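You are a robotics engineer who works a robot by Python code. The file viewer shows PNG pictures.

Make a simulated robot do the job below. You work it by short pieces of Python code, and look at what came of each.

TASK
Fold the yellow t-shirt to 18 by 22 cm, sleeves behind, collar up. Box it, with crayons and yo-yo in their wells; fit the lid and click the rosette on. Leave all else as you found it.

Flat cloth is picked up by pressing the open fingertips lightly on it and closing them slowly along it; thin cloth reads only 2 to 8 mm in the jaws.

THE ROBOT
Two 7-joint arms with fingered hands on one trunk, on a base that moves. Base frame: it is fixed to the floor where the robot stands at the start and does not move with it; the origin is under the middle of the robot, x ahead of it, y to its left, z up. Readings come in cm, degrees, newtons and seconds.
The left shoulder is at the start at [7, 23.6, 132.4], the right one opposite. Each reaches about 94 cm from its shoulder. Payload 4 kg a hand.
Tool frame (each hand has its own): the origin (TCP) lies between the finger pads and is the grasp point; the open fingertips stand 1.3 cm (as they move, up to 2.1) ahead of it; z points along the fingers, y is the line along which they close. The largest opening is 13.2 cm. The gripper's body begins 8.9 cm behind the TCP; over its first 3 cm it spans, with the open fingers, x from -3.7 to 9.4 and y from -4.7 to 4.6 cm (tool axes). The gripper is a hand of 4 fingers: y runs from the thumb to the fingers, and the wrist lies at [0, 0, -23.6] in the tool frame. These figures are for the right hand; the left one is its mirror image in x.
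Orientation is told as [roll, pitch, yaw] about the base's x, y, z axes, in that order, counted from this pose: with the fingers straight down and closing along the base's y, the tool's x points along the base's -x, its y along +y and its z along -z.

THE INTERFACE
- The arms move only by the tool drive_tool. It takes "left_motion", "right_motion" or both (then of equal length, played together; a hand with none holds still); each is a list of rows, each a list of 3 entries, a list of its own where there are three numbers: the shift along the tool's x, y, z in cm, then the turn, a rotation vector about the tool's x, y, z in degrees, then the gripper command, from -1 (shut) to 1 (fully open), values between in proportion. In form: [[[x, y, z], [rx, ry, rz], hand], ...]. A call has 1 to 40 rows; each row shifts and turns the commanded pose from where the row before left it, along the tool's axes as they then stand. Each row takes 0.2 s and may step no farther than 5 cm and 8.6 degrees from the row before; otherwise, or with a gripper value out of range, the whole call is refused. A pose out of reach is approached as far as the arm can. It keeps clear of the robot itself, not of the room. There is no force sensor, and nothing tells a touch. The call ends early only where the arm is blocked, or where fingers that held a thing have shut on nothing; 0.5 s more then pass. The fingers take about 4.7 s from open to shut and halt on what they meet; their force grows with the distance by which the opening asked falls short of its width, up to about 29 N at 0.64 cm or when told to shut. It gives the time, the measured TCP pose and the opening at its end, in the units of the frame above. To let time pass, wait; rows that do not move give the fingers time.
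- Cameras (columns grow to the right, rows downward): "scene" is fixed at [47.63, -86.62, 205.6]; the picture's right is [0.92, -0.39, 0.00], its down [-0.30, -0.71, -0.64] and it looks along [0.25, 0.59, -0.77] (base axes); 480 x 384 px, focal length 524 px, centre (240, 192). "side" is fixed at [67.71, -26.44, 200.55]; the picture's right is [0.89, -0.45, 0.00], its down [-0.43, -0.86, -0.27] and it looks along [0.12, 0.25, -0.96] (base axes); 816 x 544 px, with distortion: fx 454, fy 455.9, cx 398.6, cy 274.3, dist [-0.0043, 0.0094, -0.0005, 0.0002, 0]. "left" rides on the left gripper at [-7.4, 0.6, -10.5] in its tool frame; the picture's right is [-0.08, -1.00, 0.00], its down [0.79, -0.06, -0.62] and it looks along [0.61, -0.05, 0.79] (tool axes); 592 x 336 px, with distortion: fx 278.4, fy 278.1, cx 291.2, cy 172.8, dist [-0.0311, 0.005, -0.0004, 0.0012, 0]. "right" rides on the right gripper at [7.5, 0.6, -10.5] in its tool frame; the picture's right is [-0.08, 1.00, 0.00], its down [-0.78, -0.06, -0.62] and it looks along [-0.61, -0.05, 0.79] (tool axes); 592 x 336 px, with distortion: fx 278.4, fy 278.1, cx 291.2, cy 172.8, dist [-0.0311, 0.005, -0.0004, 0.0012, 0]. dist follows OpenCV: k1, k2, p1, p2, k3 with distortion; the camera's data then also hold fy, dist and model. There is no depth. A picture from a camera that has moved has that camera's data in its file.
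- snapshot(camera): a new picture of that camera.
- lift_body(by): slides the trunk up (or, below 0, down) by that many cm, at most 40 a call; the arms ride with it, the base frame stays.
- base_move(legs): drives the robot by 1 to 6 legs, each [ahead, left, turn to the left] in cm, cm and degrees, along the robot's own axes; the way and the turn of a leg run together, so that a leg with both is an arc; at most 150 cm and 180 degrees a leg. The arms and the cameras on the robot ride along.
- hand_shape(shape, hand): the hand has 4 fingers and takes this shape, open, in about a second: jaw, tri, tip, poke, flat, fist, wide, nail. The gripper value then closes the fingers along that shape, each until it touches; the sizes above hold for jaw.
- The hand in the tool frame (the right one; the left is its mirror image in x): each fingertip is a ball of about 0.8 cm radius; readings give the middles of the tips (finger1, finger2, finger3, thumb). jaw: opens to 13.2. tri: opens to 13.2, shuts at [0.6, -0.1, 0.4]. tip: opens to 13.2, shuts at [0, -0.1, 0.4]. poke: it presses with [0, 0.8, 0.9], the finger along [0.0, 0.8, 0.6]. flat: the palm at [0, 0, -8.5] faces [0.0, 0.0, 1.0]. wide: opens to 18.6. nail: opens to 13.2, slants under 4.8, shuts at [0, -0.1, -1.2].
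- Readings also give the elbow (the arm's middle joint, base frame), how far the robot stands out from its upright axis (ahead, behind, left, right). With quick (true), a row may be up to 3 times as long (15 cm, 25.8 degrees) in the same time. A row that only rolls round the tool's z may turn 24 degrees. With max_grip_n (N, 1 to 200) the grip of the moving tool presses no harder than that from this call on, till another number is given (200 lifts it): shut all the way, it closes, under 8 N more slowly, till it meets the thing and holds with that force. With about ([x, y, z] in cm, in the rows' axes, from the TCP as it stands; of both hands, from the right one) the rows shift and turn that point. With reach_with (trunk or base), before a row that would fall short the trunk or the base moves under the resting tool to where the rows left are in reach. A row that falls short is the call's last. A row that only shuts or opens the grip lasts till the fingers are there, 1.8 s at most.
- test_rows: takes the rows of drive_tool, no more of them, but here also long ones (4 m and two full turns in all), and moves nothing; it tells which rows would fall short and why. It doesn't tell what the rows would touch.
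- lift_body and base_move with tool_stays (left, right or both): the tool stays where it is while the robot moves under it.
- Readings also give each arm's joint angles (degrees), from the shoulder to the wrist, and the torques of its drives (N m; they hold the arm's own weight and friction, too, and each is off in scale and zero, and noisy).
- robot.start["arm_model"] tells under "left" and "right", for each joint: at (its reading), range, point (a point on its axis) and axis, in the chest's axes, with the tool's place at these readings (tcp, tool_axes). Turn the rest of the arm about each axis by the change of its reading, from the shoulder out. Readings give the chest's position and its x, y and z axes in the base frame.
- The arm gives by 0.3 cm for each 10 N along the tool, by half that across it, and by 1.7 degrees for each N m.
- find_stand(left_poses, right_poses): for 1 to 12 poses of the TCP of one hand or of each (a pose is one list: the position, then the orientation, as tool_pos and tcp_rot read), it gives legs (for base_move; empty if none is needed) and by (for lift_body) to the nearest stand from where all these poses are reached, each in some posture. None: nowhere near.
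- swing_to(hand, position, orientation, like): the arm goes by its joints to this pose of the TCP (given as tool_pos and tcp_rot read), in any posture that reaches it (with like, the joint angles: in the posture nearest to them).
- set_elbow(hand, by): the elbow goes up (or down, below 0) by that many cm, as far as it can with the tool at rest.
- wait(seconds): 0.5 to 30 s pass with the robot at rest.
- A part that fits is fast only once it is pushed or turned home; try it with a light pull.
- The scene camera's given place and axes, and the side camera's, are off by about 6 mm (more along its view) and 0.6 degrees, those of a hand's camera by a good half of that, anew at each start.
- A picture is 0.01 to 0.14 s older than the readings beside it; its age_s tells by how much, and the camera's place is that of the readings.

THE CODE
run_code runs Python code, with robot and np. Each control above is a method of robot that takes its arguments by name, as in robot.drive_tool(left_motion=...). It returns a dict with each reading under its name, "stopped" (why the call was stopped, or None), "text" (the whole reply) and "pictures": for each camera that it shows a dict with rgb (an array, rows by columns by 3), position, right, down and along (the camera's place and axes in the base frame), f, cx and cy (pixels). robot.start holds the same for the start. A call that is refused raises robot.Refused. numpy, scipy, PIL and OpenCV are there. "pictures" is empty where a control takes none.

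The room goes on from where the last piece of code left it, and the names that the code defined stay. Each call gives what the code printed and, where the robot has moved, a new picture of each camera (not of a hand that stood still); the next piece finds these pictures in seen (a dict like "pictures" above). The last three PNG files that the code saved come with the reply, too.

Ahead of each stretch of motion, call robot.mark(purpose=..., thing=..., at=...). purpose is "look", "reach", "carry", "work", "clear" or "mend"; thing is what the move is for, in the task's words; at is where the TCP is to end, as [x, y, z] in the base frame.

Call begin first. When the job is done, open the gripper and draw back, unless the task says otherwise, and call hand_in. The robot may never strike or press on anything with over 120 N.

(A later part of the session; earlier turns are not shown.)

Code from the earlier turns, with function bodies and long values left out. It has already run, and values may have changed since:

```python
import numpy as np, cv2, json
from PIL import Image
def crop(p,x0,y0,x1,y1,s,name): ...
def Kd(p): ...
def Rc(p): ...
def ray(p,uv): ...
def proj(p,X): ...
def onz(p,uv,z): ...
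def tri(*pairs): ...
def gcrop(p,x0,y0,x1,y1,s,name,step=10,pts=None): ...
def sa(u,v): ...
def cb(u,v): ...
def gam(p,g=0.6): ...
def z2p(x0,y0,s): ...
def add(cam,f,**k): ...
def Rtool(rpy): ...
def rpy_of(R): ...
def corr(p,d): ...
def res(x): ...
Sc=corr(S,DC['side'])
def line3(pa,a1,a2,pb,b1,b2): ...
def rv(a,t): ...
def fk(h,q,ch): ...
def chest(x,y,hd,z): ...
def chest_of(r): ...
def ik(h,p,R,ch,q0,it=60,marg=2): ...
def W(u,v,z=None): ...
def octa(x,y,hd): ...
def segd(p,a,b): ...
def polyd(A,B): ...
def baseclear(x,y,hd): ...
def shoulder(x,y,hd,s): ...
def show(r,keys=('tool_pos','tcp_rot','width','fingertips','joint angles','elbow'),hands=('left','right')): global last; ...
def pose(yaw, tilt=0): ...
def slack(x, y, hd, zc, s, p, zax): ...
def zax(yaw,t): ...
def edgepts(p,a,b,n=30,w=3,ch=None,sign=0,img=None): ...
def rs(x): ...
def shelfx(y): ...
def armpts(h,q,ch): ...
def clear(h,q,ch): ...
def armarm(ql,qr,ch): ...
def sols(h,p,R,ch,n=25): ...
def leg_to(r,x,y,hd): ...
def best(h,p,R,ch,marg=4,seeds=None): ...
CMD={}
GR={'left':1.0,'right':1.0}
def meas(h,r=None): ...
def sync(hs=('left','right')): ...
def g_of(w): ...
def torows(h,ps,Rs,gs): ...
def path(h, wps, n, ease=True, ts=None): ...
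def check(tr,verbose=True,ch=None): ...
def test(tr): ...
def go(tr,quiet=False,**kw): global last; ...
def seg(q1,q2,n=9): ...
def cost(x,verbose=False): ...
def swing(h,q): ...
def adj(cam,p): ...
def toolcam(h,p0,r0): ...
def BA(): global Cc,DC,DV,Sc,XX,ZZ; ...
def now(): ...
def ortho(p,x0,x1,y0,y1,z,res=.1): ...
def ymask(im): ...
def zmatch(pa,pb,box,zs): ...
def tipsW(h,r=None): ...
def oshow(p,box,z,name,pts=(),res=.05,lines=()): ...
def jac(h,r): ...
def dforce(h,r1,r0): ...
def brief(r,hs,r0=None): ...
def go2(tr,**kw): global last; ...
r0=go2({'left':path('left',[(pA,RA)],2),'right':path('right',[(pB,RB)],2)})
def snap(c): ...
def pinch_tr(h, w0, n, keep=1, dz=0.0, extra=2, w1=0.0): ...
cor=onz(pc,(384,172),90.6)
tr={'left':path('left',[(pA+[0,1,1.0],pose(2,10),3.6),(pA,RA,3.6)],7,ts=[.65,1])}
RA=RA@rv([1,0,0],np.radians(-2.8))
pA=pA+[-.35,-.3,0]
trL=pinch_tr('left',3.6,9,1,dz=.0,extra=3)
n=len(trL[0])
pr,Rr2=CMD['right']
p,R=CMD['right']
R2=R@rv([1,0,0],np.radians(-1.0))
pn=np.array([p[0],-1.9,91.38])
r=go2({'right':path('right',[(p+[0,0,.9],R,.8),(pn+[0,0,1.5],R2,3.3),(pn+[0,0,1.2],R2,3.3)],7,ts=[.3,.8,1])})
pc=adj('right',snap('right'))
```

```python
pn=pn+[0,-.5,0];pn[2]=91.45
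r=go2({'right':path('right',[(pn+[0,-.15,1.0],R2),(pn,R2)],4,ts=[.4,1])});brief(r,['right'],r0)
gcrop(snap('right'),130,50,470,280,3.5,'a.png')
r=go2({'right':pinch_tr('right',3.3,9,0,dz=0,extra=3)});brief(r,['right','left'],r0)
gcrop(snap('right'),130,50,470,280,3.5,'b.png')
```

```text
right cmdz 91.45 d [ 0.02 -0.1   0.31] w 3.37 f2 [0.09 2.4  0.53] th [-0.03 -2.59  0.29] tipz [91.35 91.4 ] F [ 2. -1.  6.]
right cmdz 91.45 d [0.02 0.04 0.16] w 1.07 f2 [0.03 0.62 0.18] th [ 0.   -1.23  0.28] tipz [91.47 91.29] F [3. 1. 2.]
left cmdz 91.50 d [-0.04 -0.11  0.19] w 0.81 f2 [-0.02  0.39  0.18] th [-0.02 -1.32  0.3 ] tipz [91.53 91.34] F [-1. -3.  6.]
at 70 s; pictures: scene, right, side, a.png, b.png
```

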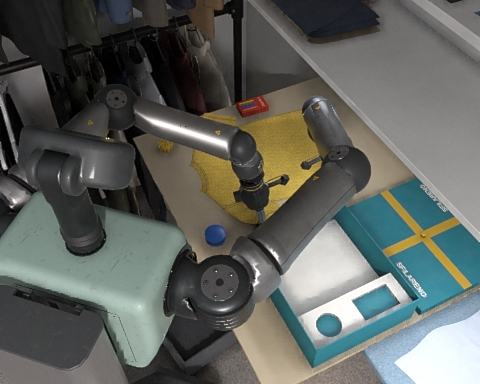

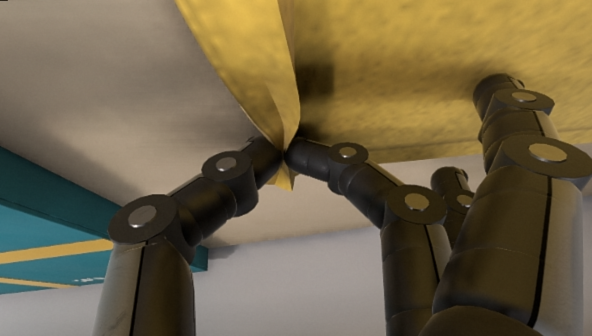

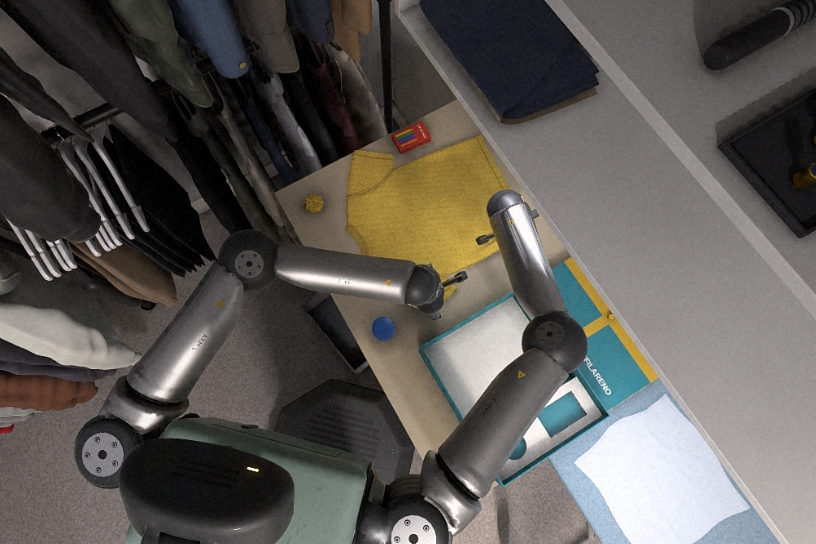

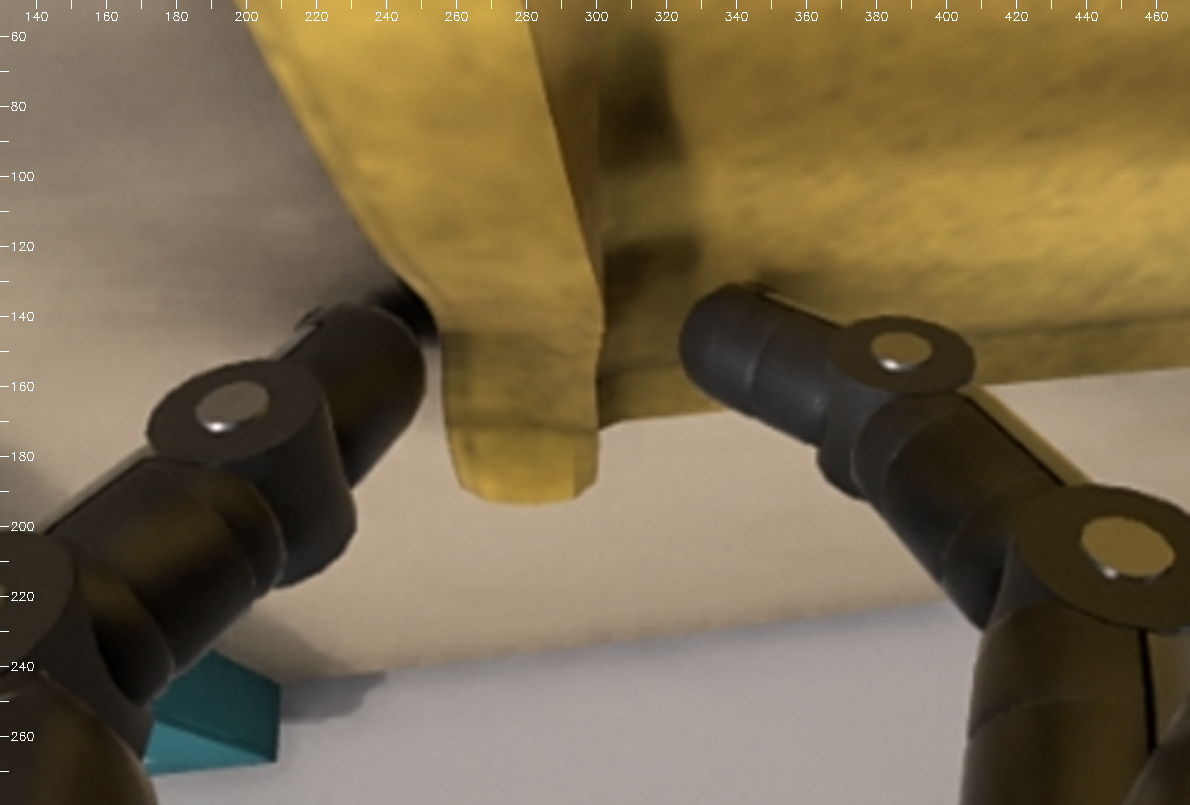

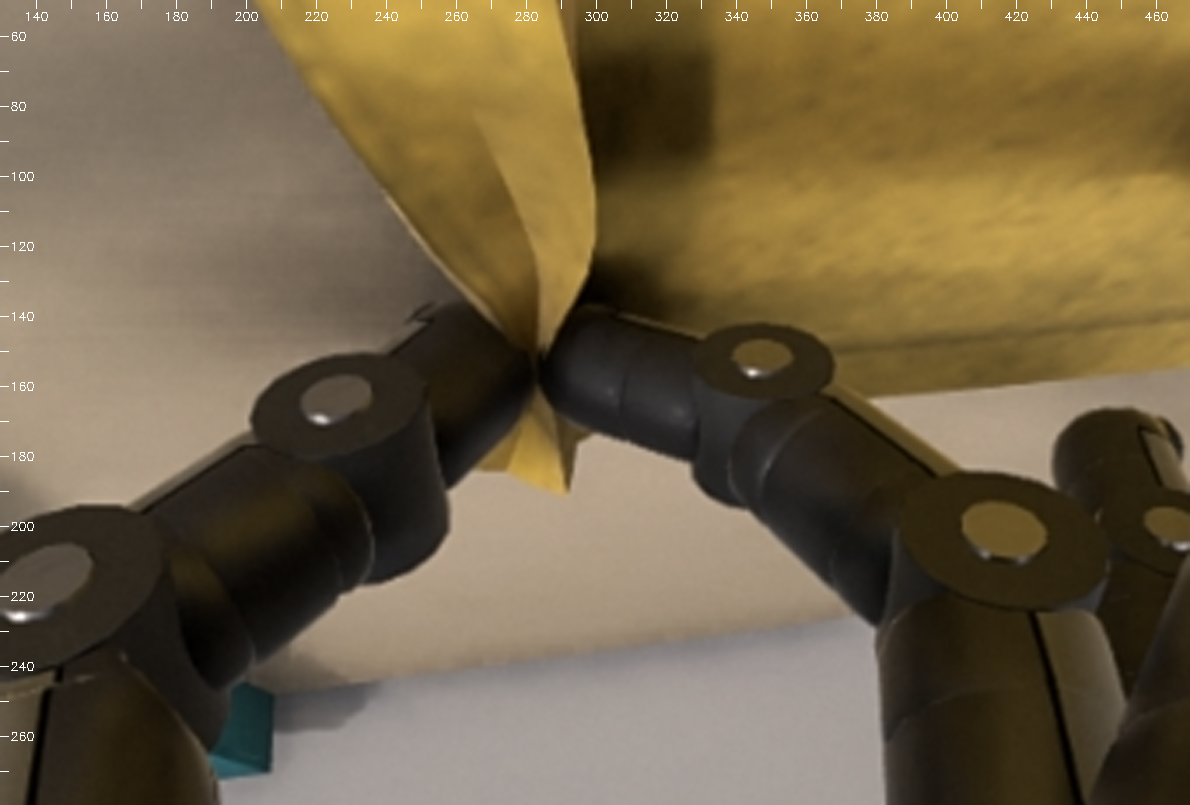

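```python
pa,Ra=CMD['left'];pb,Rb=CMD['right'];print(pa,pb)
Ra2=pose(-3,10);Rb2=pose(-3,30)
tr={'left':path('left',[(pa+[0,0,2],Ra),([85.8,-9.5,98.5],Ra2),([85,-13.5,101.8],Ra2),([84.2,-19,102.5],Ra2)],20,ts=[.15,.42,.68,1]),
    'right':path('right',[(pb+[0,0,1.8],Rb),([114.1,-4.2,94.8],Rb2),([112.9,-8.2,95.4],Rb2),([111.8,-13,95.5],Rb2)],20,ts=[.15,.42,.68,1])}
print(np.linalg.norm(tr['left'][0]-tr['right'][0],axis=1))
t=robot.test_rows(**{h+'_motion':torows(h,*tr[h]) for h in tr})['text'];print(t)
check(tr)
```

```text
[86.06 -6.88 91.5 ] [115.15  -2.4   91.45]
[29.43 29.43 29.43 29.44 29.4  29.3  29.18 29.08 29.02 29.02 29.06 29.1  29.11 29.1  29.09 29.09 29.09 29.09 29.1  29.1 ]
every row is in reach
left fingertips at the last pose, as now bent (base frame): [[86.9, -11.3, 102.6], [84.2, -18.6, 102.3], [82.4, -11.1, 101.8], [84.2, -20.3, 102.2]]
right fingertips at the last pose, as now bent (base frame): [[110.3, -4.6, 94.2], [111.9, -12.4, 95.3], [114.3, -5.3, 96.4], [111.8, -14.2, 95.4]]
left err 0.46 shelf,box [18.   5.8] ymax 9.6 qend [ 112.  -20.  -94.   81.  -74.   14. -128.] step 1.4 1.7
right err 0.03 shelf,box [1.8 1.7] ymax 1.9 qend [ 111.   45. -124.   93.  -75.  -16.   98.] step 1.1 1.9
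arm-arm 5.3
at 70 s; pictures: scene, side
```

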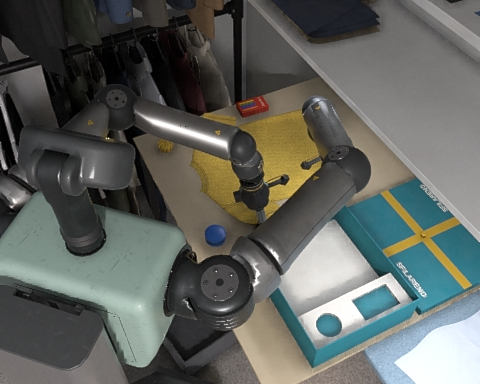

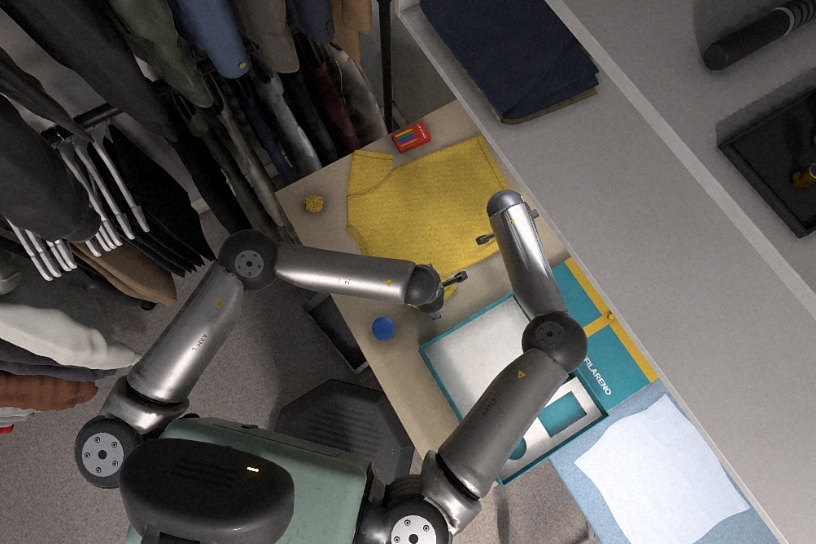

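```python
tr={'left':path('left',[(pa+[0,0,2],Ra),([85.6,-9.5,98.5],Ra2),([84.5,-13.5,101.8],Ra2),([83.5,-18.7,102.4],Ra2)],20,ts=[.15,.42,.68,1]),
    'right':path('right',[(pb+[0,0,1.8],Rb),([113.9,-4.2,94.6],Rb2),([112.4,-8.2,95.2],Rb2),([111.1,-12.8,95.2],Rb2)],20,ts=[.15,.42,.68,1])}
robot.mark(purpose='work',thing='yellow t-shirt',at=[111.1,-12.8,95.2])
r=go2(tr);brief(r,['left','right'])
```

```text
left cmdz 102.40 d [ 0.06 -0.02  0.01] w 0.81 f2 [-0.02  0.39  0.18] th [-0.02 -1.32  0.3 ] tipz [102.24 102.12] F 
right cmdz 95.20 d [ 0.06 -0.01 -0.07] w 0.78 f2 [0.   0.74 0.35] th [ 0.02 -1.18  0.33] tipz [94.82 94.84] F
at 75 s; pictures: scene, right, left, side
```

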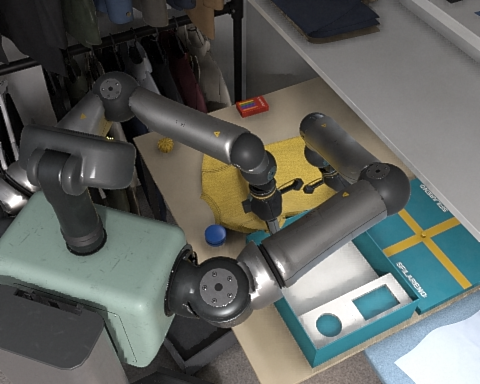

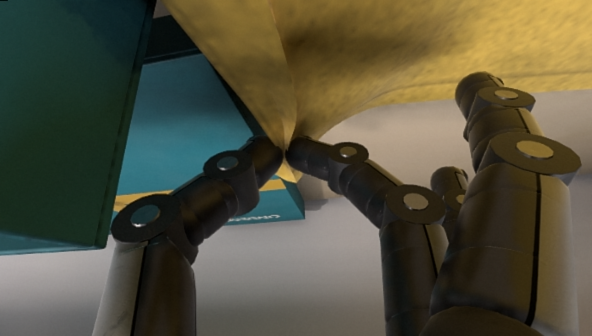

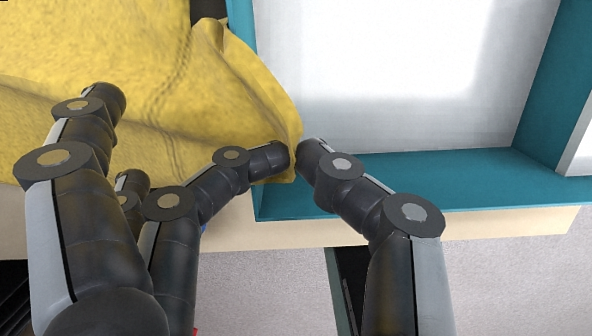

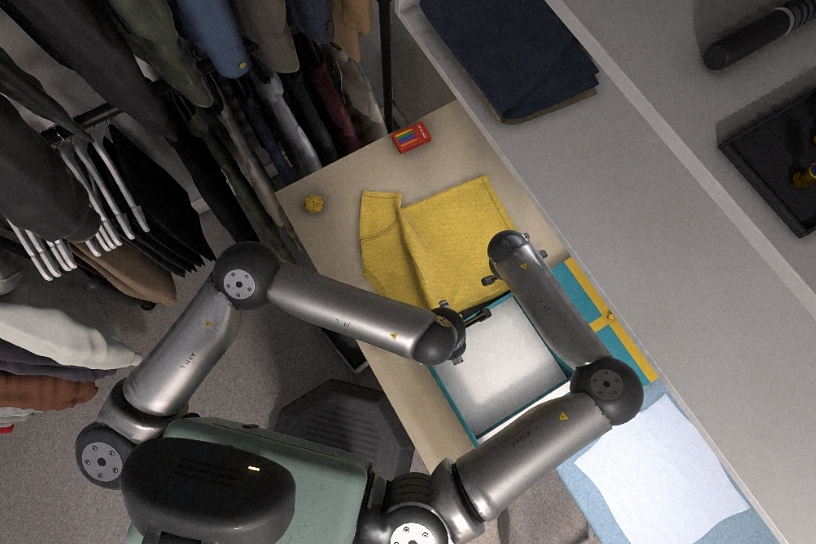

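```python
sc=adj('side',seen['side']);cc=adj('scene',seen['scene'])
oshow(sc,(64,126,-22,42),90.3,'a.png',[meas('left')[0],meas('right')[0]],.06)
oshow(cc,(64,126,-22,42),90.3,'b.png',[meas('left')[0],meas('right')[0]],.06)
gcrop(seen['left'],0,0,420,300,3,'c.png',step=20)
```

```text
at 75 s; pictures: a.png, b.png, c.png
```

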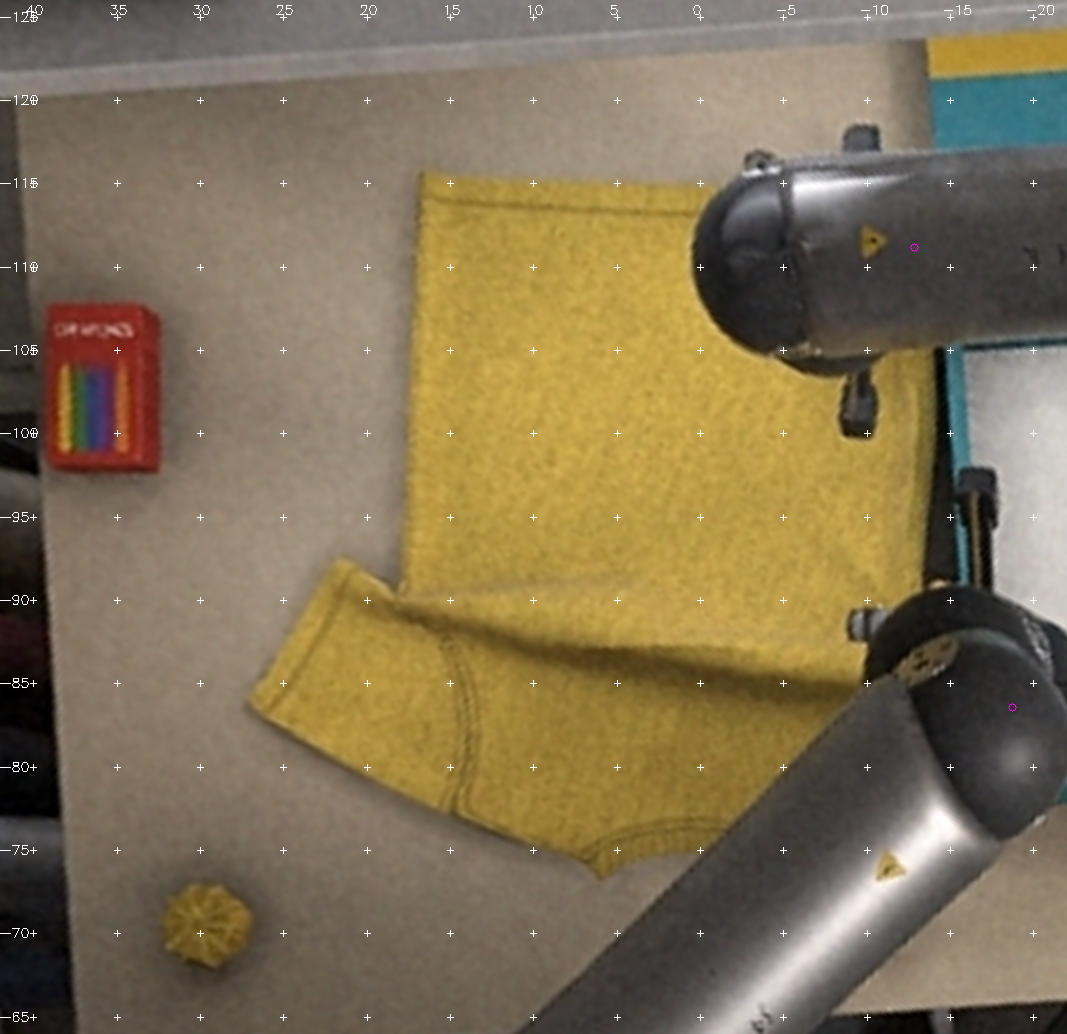

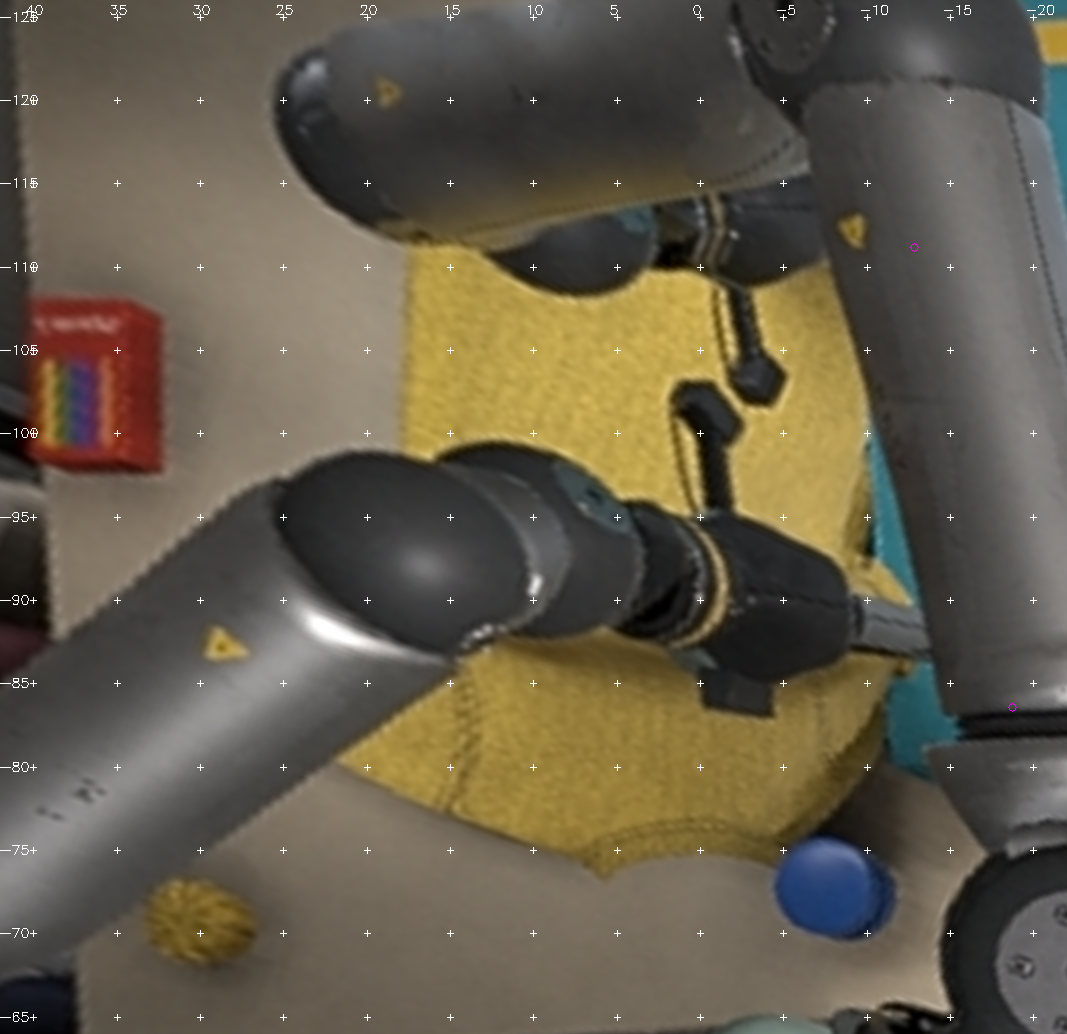

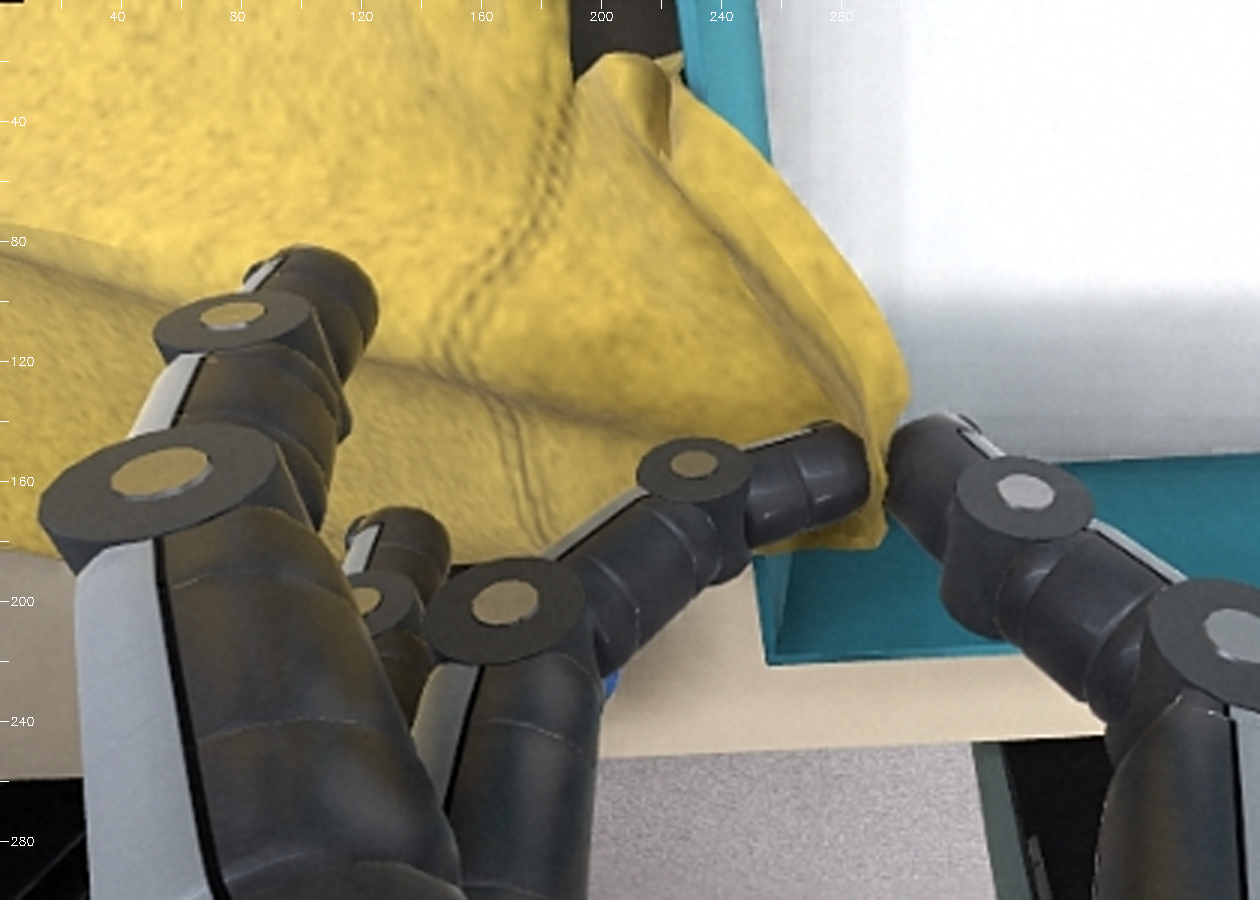

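```python
Ra3=pose(3,10);Rb3=pose(-3,26)
tr={'left':path('left',[([83.4,-12.5,102.6],Ra2),([83.3,-6.5,101.6],Ra2),([83.2,-1.5,99],Ra3),([83.2,1.8,94.8],Ra3)],20,ts=[.27,.53,.78,1]),
    'right':path('right',[([111.1,-10.8,95.3],Rb2),([111.0,-8.8,95.1],Rb2),([111,-7.2,94.5],Rb3),([111,-6.2,93.5],Rb3)],20,ts=[.27,.53,.78,1])}
print(np.linalg.norm(tr['left'][0]-tr['right'][0],axis=1))
robot.mark(purpose='work',thing='yellow t-shirt',at=[83.2,3,92.6])
r=go2(tr);brief(r,['left','right'])
```

```text
[29.06 28.98 28.9  28.82 28.75 28.7  28.66 28.61 28.55 28.54 28.56 28.61 28.66 28.7  28.74 28.78 28.82 28.87 28.91 28.96]
left cmdz 94.80 d [ 0.05 -0.03  0.04] w 0.81 f2 [-0.02  0.39  0.18] th [-0.02 -1.32  0.3 ] tipz [94.67 94.55] F 
right cmdz 93.50 d [ 0.05 -0.01 -0.1 ] w 0.78 f2 [0.   0.74 0.35] th [ 0.02 -1.18  0.33] tipz [93.08 93.1 ] F
at 80 s; pictures: scene, right, left, side
```

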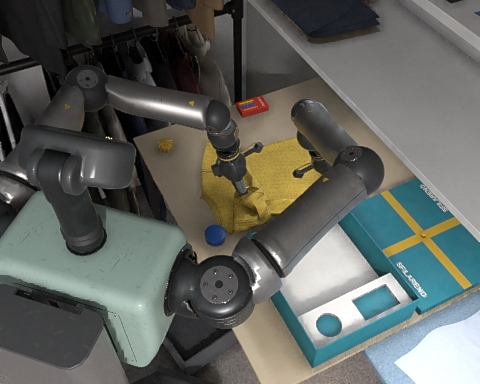

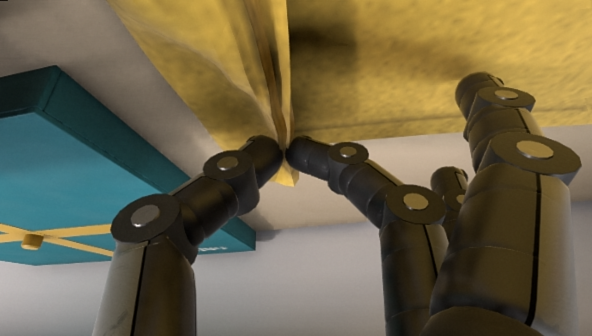

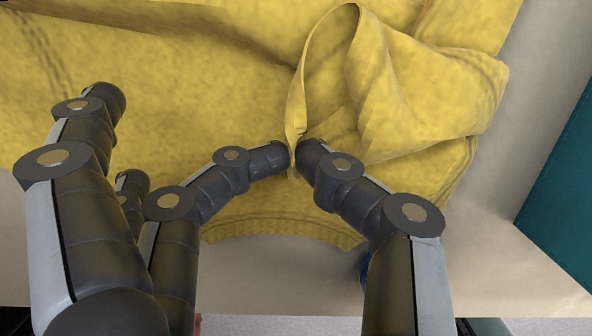

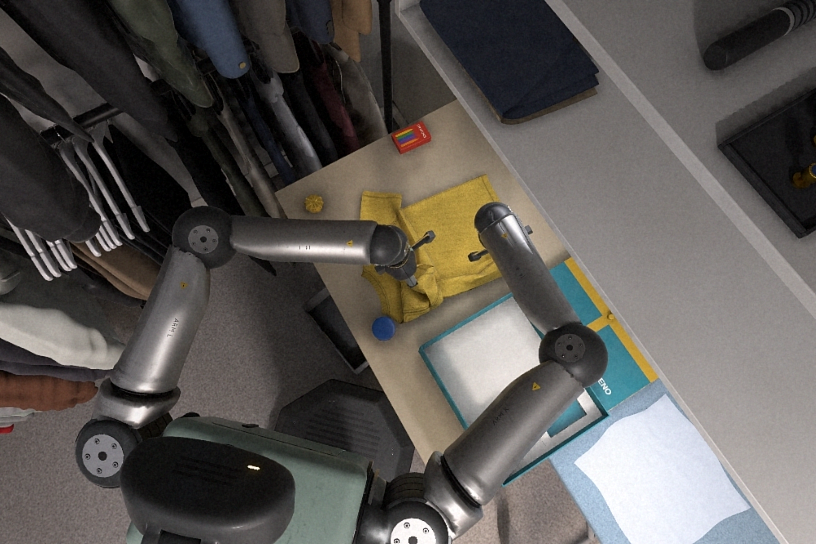

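```python
def look3(box=(64,126,-22,42),res=.06,z=90.5,lines=()):
    sc=adj('side',seen['side']);cc=adj('scene',seen['scene']);pts=[meas('left')[0],meas('right')[0]]
    oshow(sc,box,z,'a.png',pts,res,lines);oshow(cc,box,z,'b.png',pts,res,lines)
look3((66,120,-20,32),.05)
a=oshow(adj('left',seen['left']),(68,100,-18,14),90.8,None,[meas('left')[0]],.04)
b=oshow(adj('right',seen['right']),(92,124,-18,6),90.8,None,[meas('right')[0]],.04)
Image.fromarray(np.hstack([a,b])).save('c.png')
```

```text
at 80 s; pictures: a.png, b.png, c.png
```

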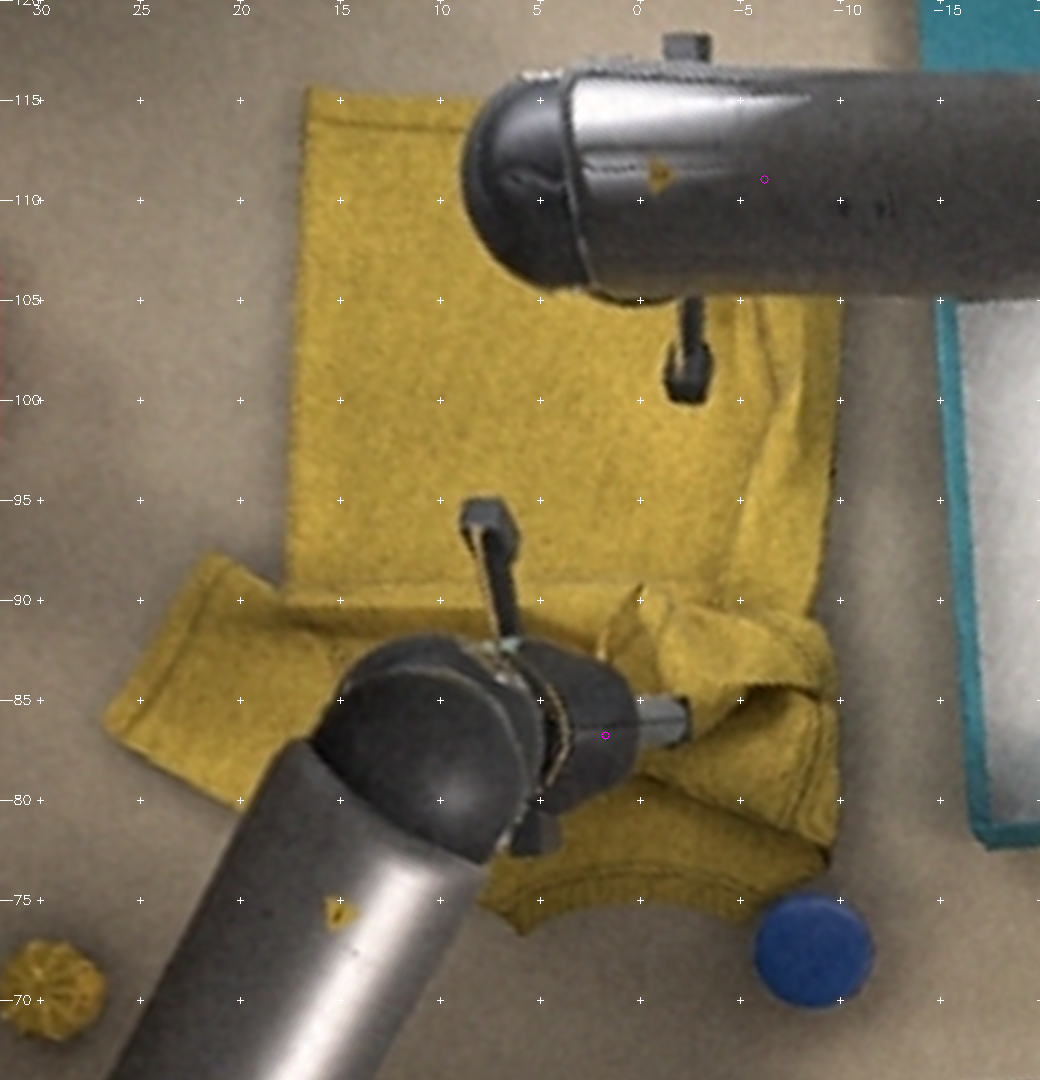

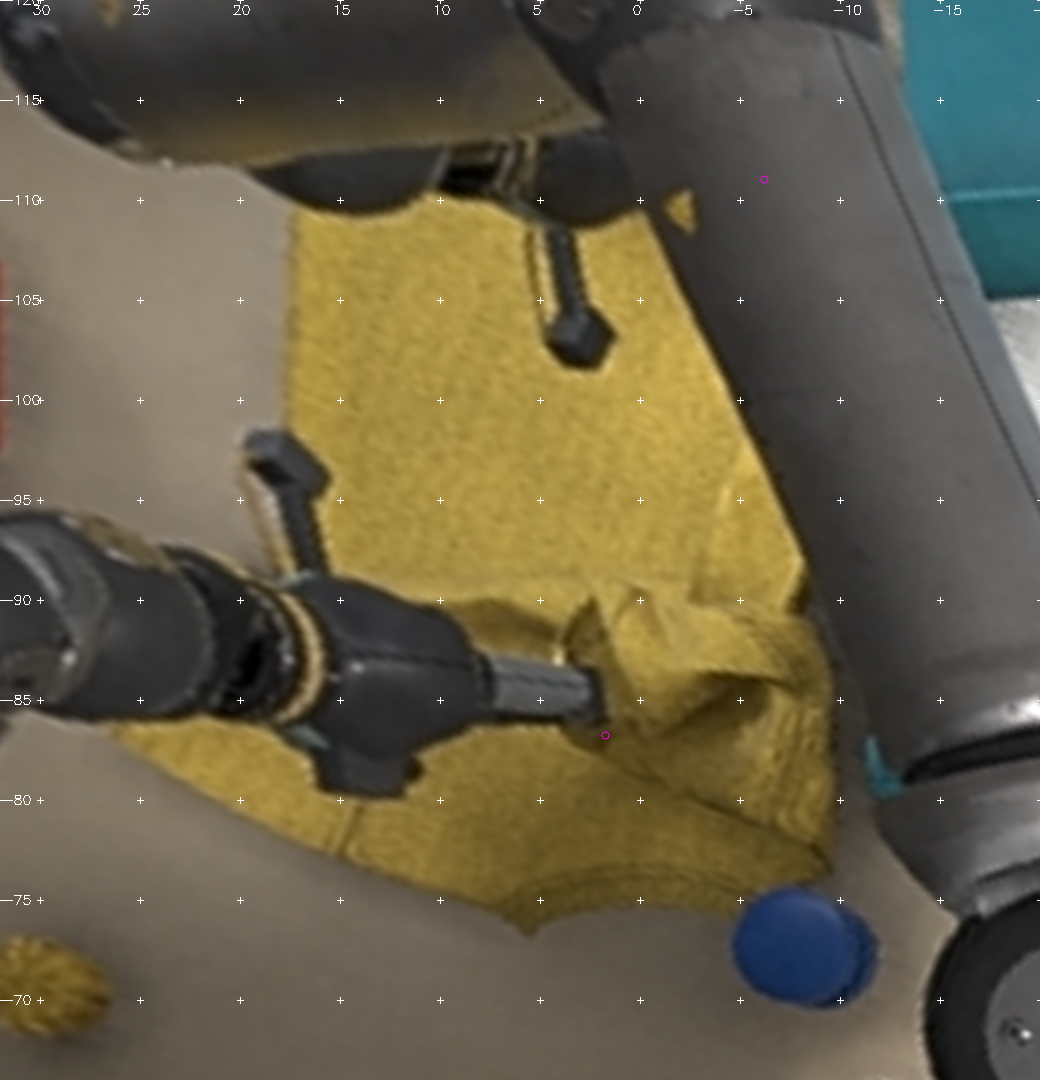

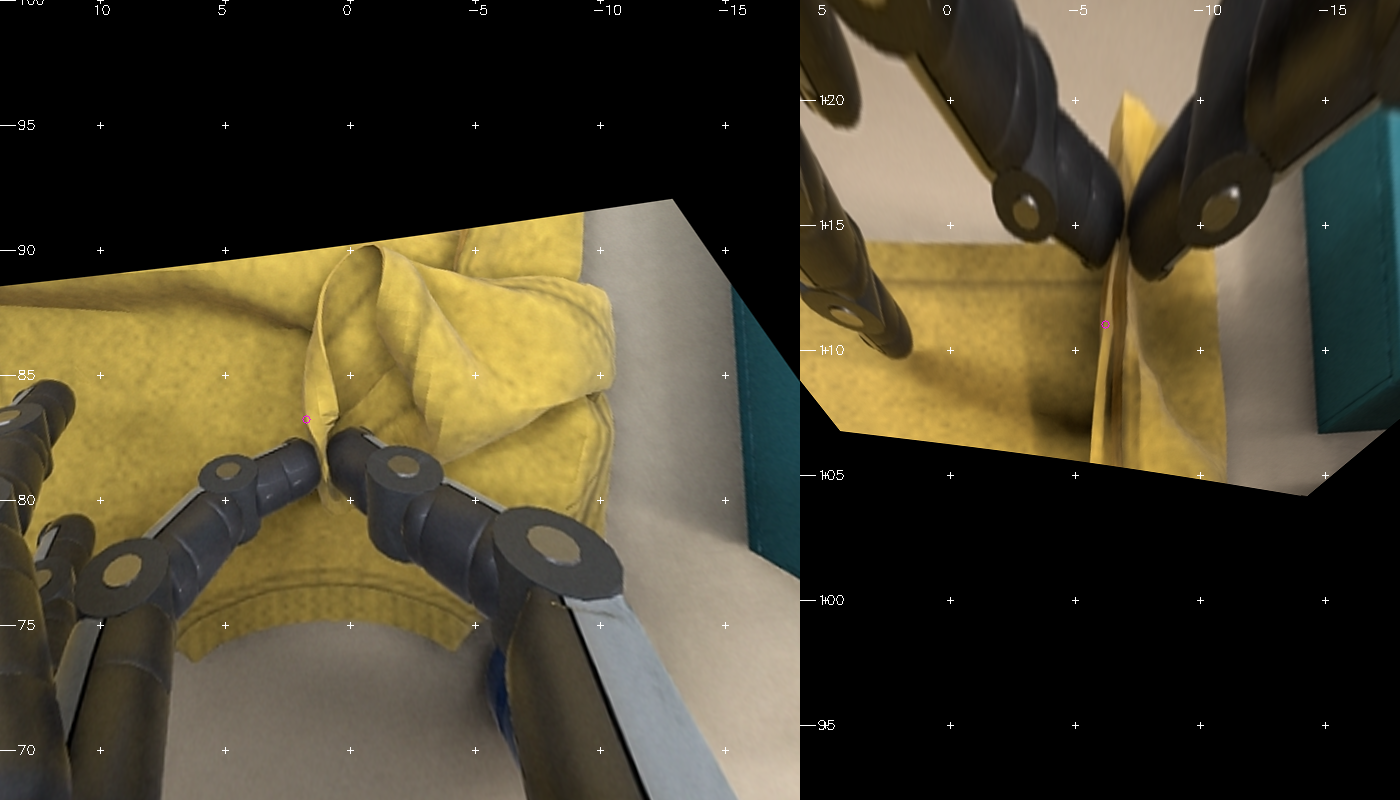

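```python
tr={'left':path('left',[([82.9,5.4,94.0],Ra3)],6),'right':path('right',[([111,-3.7,93.0],Rb3)],6)}
r=go2(tr);brief(r,['left','right'])
def hands_ortho(boxL,boxR,z=90.8,res=.04):
    a=oshow(adj('left',snap('left')),boxL,z,None,[meas('left')[0]],res)
    b=oshow(adj('right',snap('right')),boxR,z,None,[meas('right')[0]],res)
    Image.fromarray(np.hstack([a,b])).save('c.png')
hands_ortho((68,100,-16,14),(92,124,-16,6))
oshow(adj('side',snap('side')),(66,120,-20,32),90.5,'a.png',[],.05);
```

```text
left cmdz 94.00 d [-0.01  0.05 -0.08] w 0.81 f2 [-0.02  0.39  0.18] th [-0.02 -1.32  0.3 ] tipz [93.75 93.63] F 
right cmdz 93.00 d [ 0.03  0.03 -0.12] w 0.78 f2 [0.   0.74 0.35] th [ 0.02 -1.18  0.33] tipz [92.56 92.58] F
at 88 s; pictures: scene, right, left, side, c.png, a.png
```

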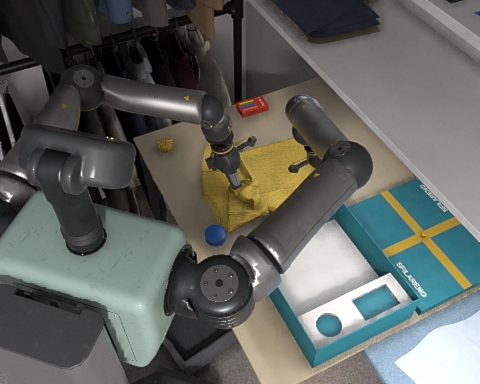

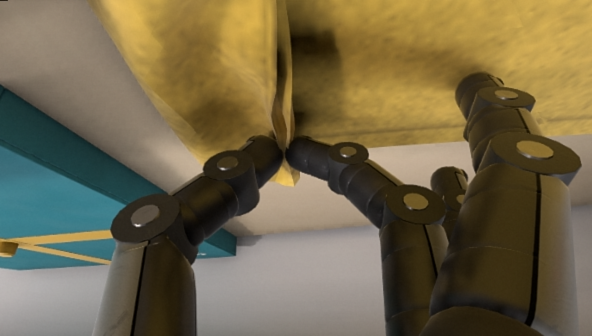

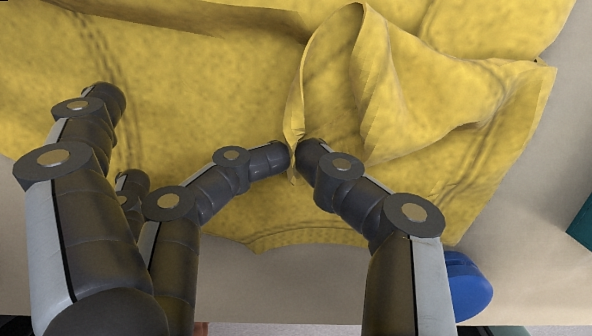

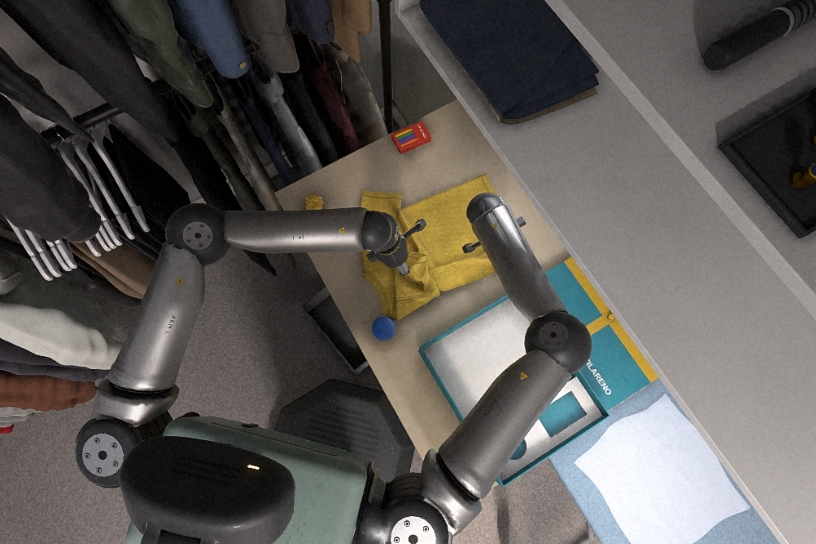

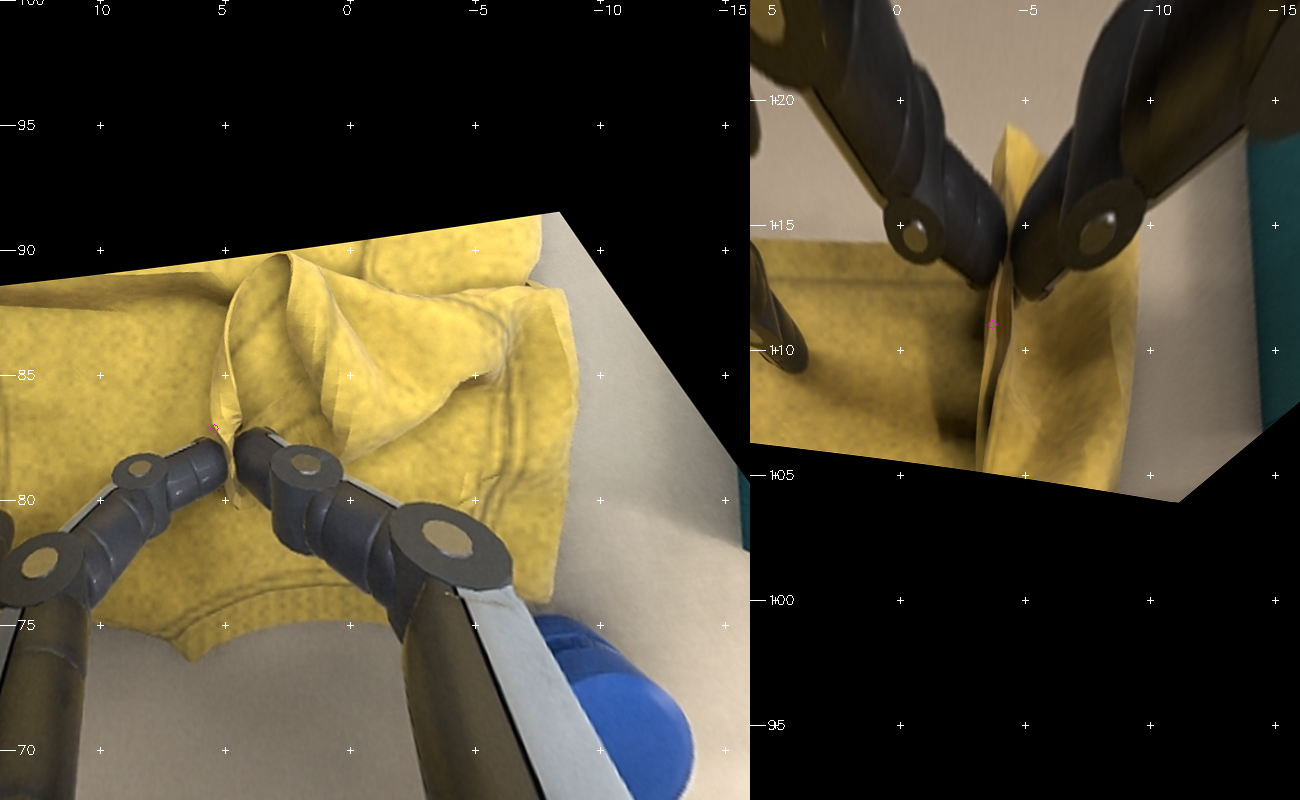

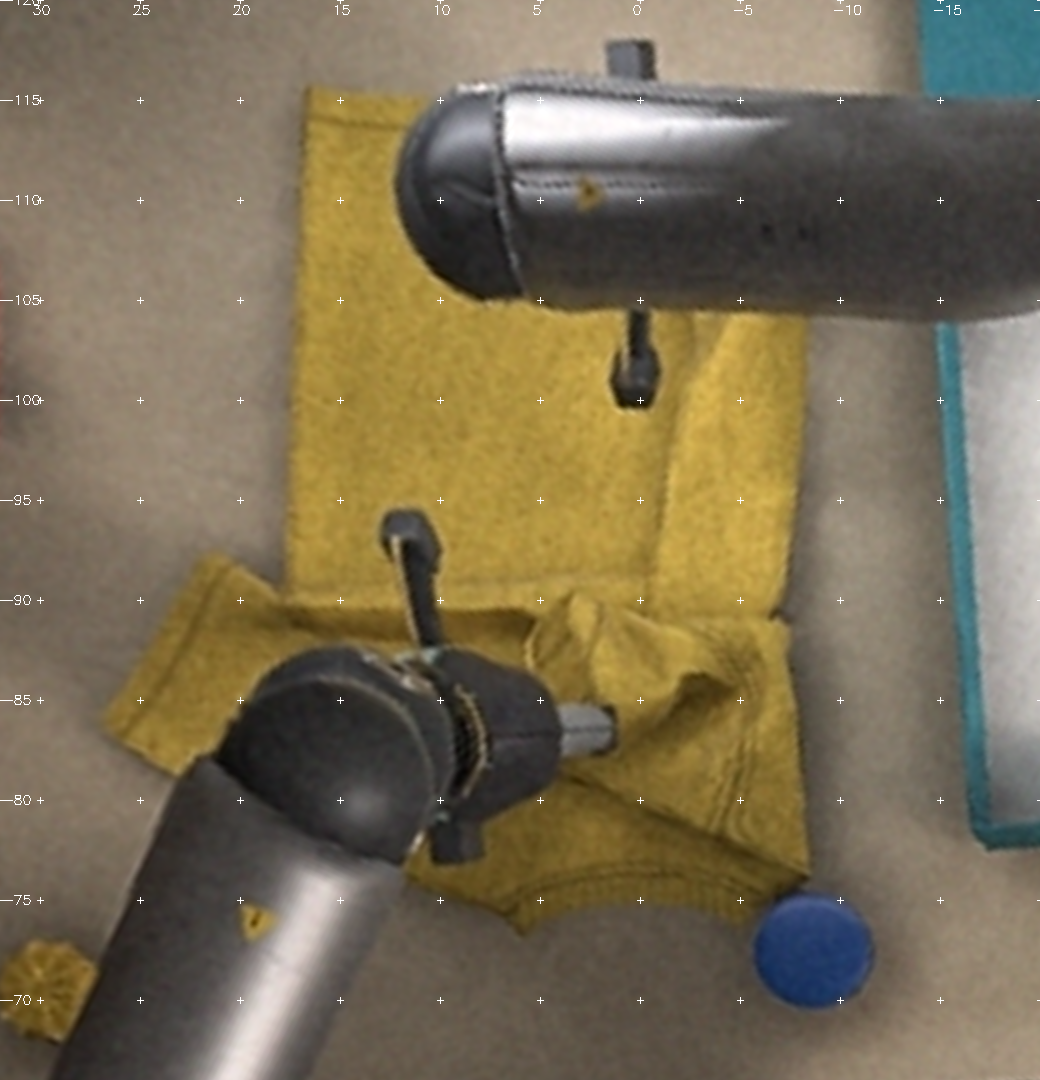

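```python
Ra4=pose(3,8);Rb4=pose(-3,24)
robot.mark(purpose='clear',thing='yellow t-shirt',at=[82.9,6.5,94])
tr={'left':path('left',[([82.9,5.6,92.9],Ra4,0),([82.9,5.7,92.8],Ra4,2.8),([82.9,6.0,93.0],Ra4,3.6)],10,ts=[.3,.8,1],ease=False),'right':path('right',[([111,-3.5,92.5],Rb4,0),([111,-3.3,92.5],Rb4,2.6),([111,-3.0,92.6],Rb4,3.3)],10,ts=[.3,.8,1],ease=False)}
r=go2(tr);brief(r,['left','right'])
```

```text
left cmdz 93.00 d [ 0.07  0.07 -0.02] w 3.51 f2 [-0.05  2.55  0.52] th [-0.07 -2.71  0.48] tipz [92.47 92.51] F 
right cmdz 92.60 d [ 0.1   0.03 -0.08] w 3.26 f2 [-0.03  2.33  0.56] th [-0.04 -2.53  0.39] tipz [92.01 92.2 ] F
at 92 s; pictures: scene, right, left, side
```

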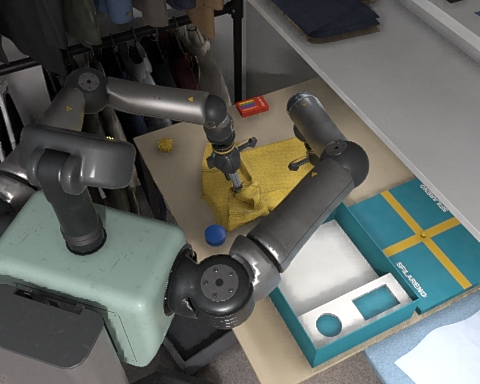

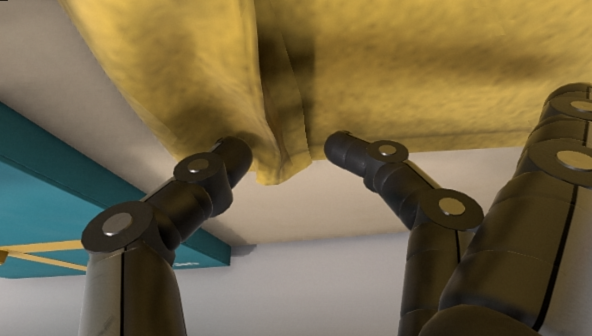

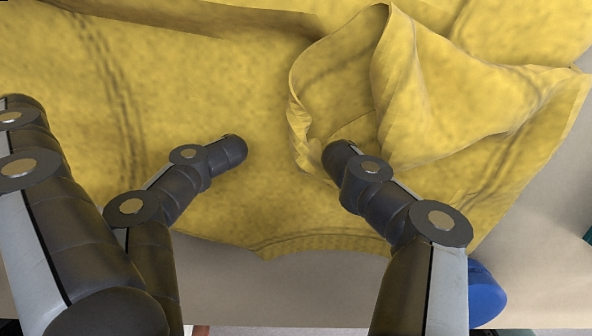

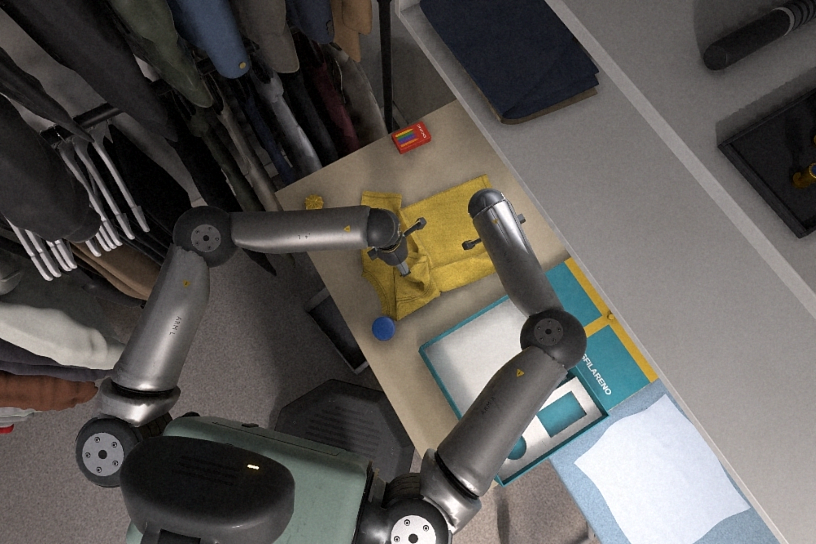

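```python
RA=pose(15,12)@rv([1,0,0],np.radians(-.5));RB=pose(5,28)@rv([1,0,0],np.radians(-1.5))
corL=np.array([83.7,27.0,0]);dA=RA[:,1]*[1,1,0]
pA=corL-dA*(.3+2.9);pA[2]=93.0
pB=np.array([112.0,16.8+.2-2.85,92.9])
Rs=pose(0,6)
tr={'left':path('left',[([83.8,3.5,96],Rs),([85,-1.3,96],Rs),([85,-1.8,93.2],Rs),([84.6,3,92.8],Rs),([84,9.5,93.0],Rs),([84,16,95.5],pose(8,10),4.2),(pA+[0,-.5,1.2],RA,4.2),(pA,RA,4.2)],34,ts=[.1,.2,.3,.46,.64,.8,.93,1],ease=False),
    'right':path('right',[([111,-1,92.45],Rb4),([111,2.2,92.5],Rb4),([111.3,7,94.5],pose(0,27),4.2),(pB+[0,-.8,1.],RB,4.2),(pB,RB,4.2)],34,ts=[.2,.46,.7,.92,1],ease=False)}
check(tr);test(tr)
```

```text
left err 0.03 shelf,box [18.  11.3] ymax 28.2 qend [ 101.   -3. -127.   46.  -57.   29. -156.] step 2.1 2.2
right err 1.26 shelf,box [3.6 9. ] ymax 17.0 qend [  94.   -3. -144.   23.  -58.   23.   85.] step 1.0 1.1
arm-arm 5.2
every row is in reach
left fingertips at the last pose, as now bent (base frame): [[83.8, 34.2, 94.7], [83.9, 26.4, 92.5], [79.4, 33.1, 93.8], [85.3, 21.3, 92.6]]
right fingertips at the last pose, as now bent (base frame): [[108.4, 24.1, 92.9], [112.0, 16.5, 92.3], [112.5, 24.4, 95.0], [112.5, 11.5, 92.3]]
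at 92 s; pictures: scene, side
```

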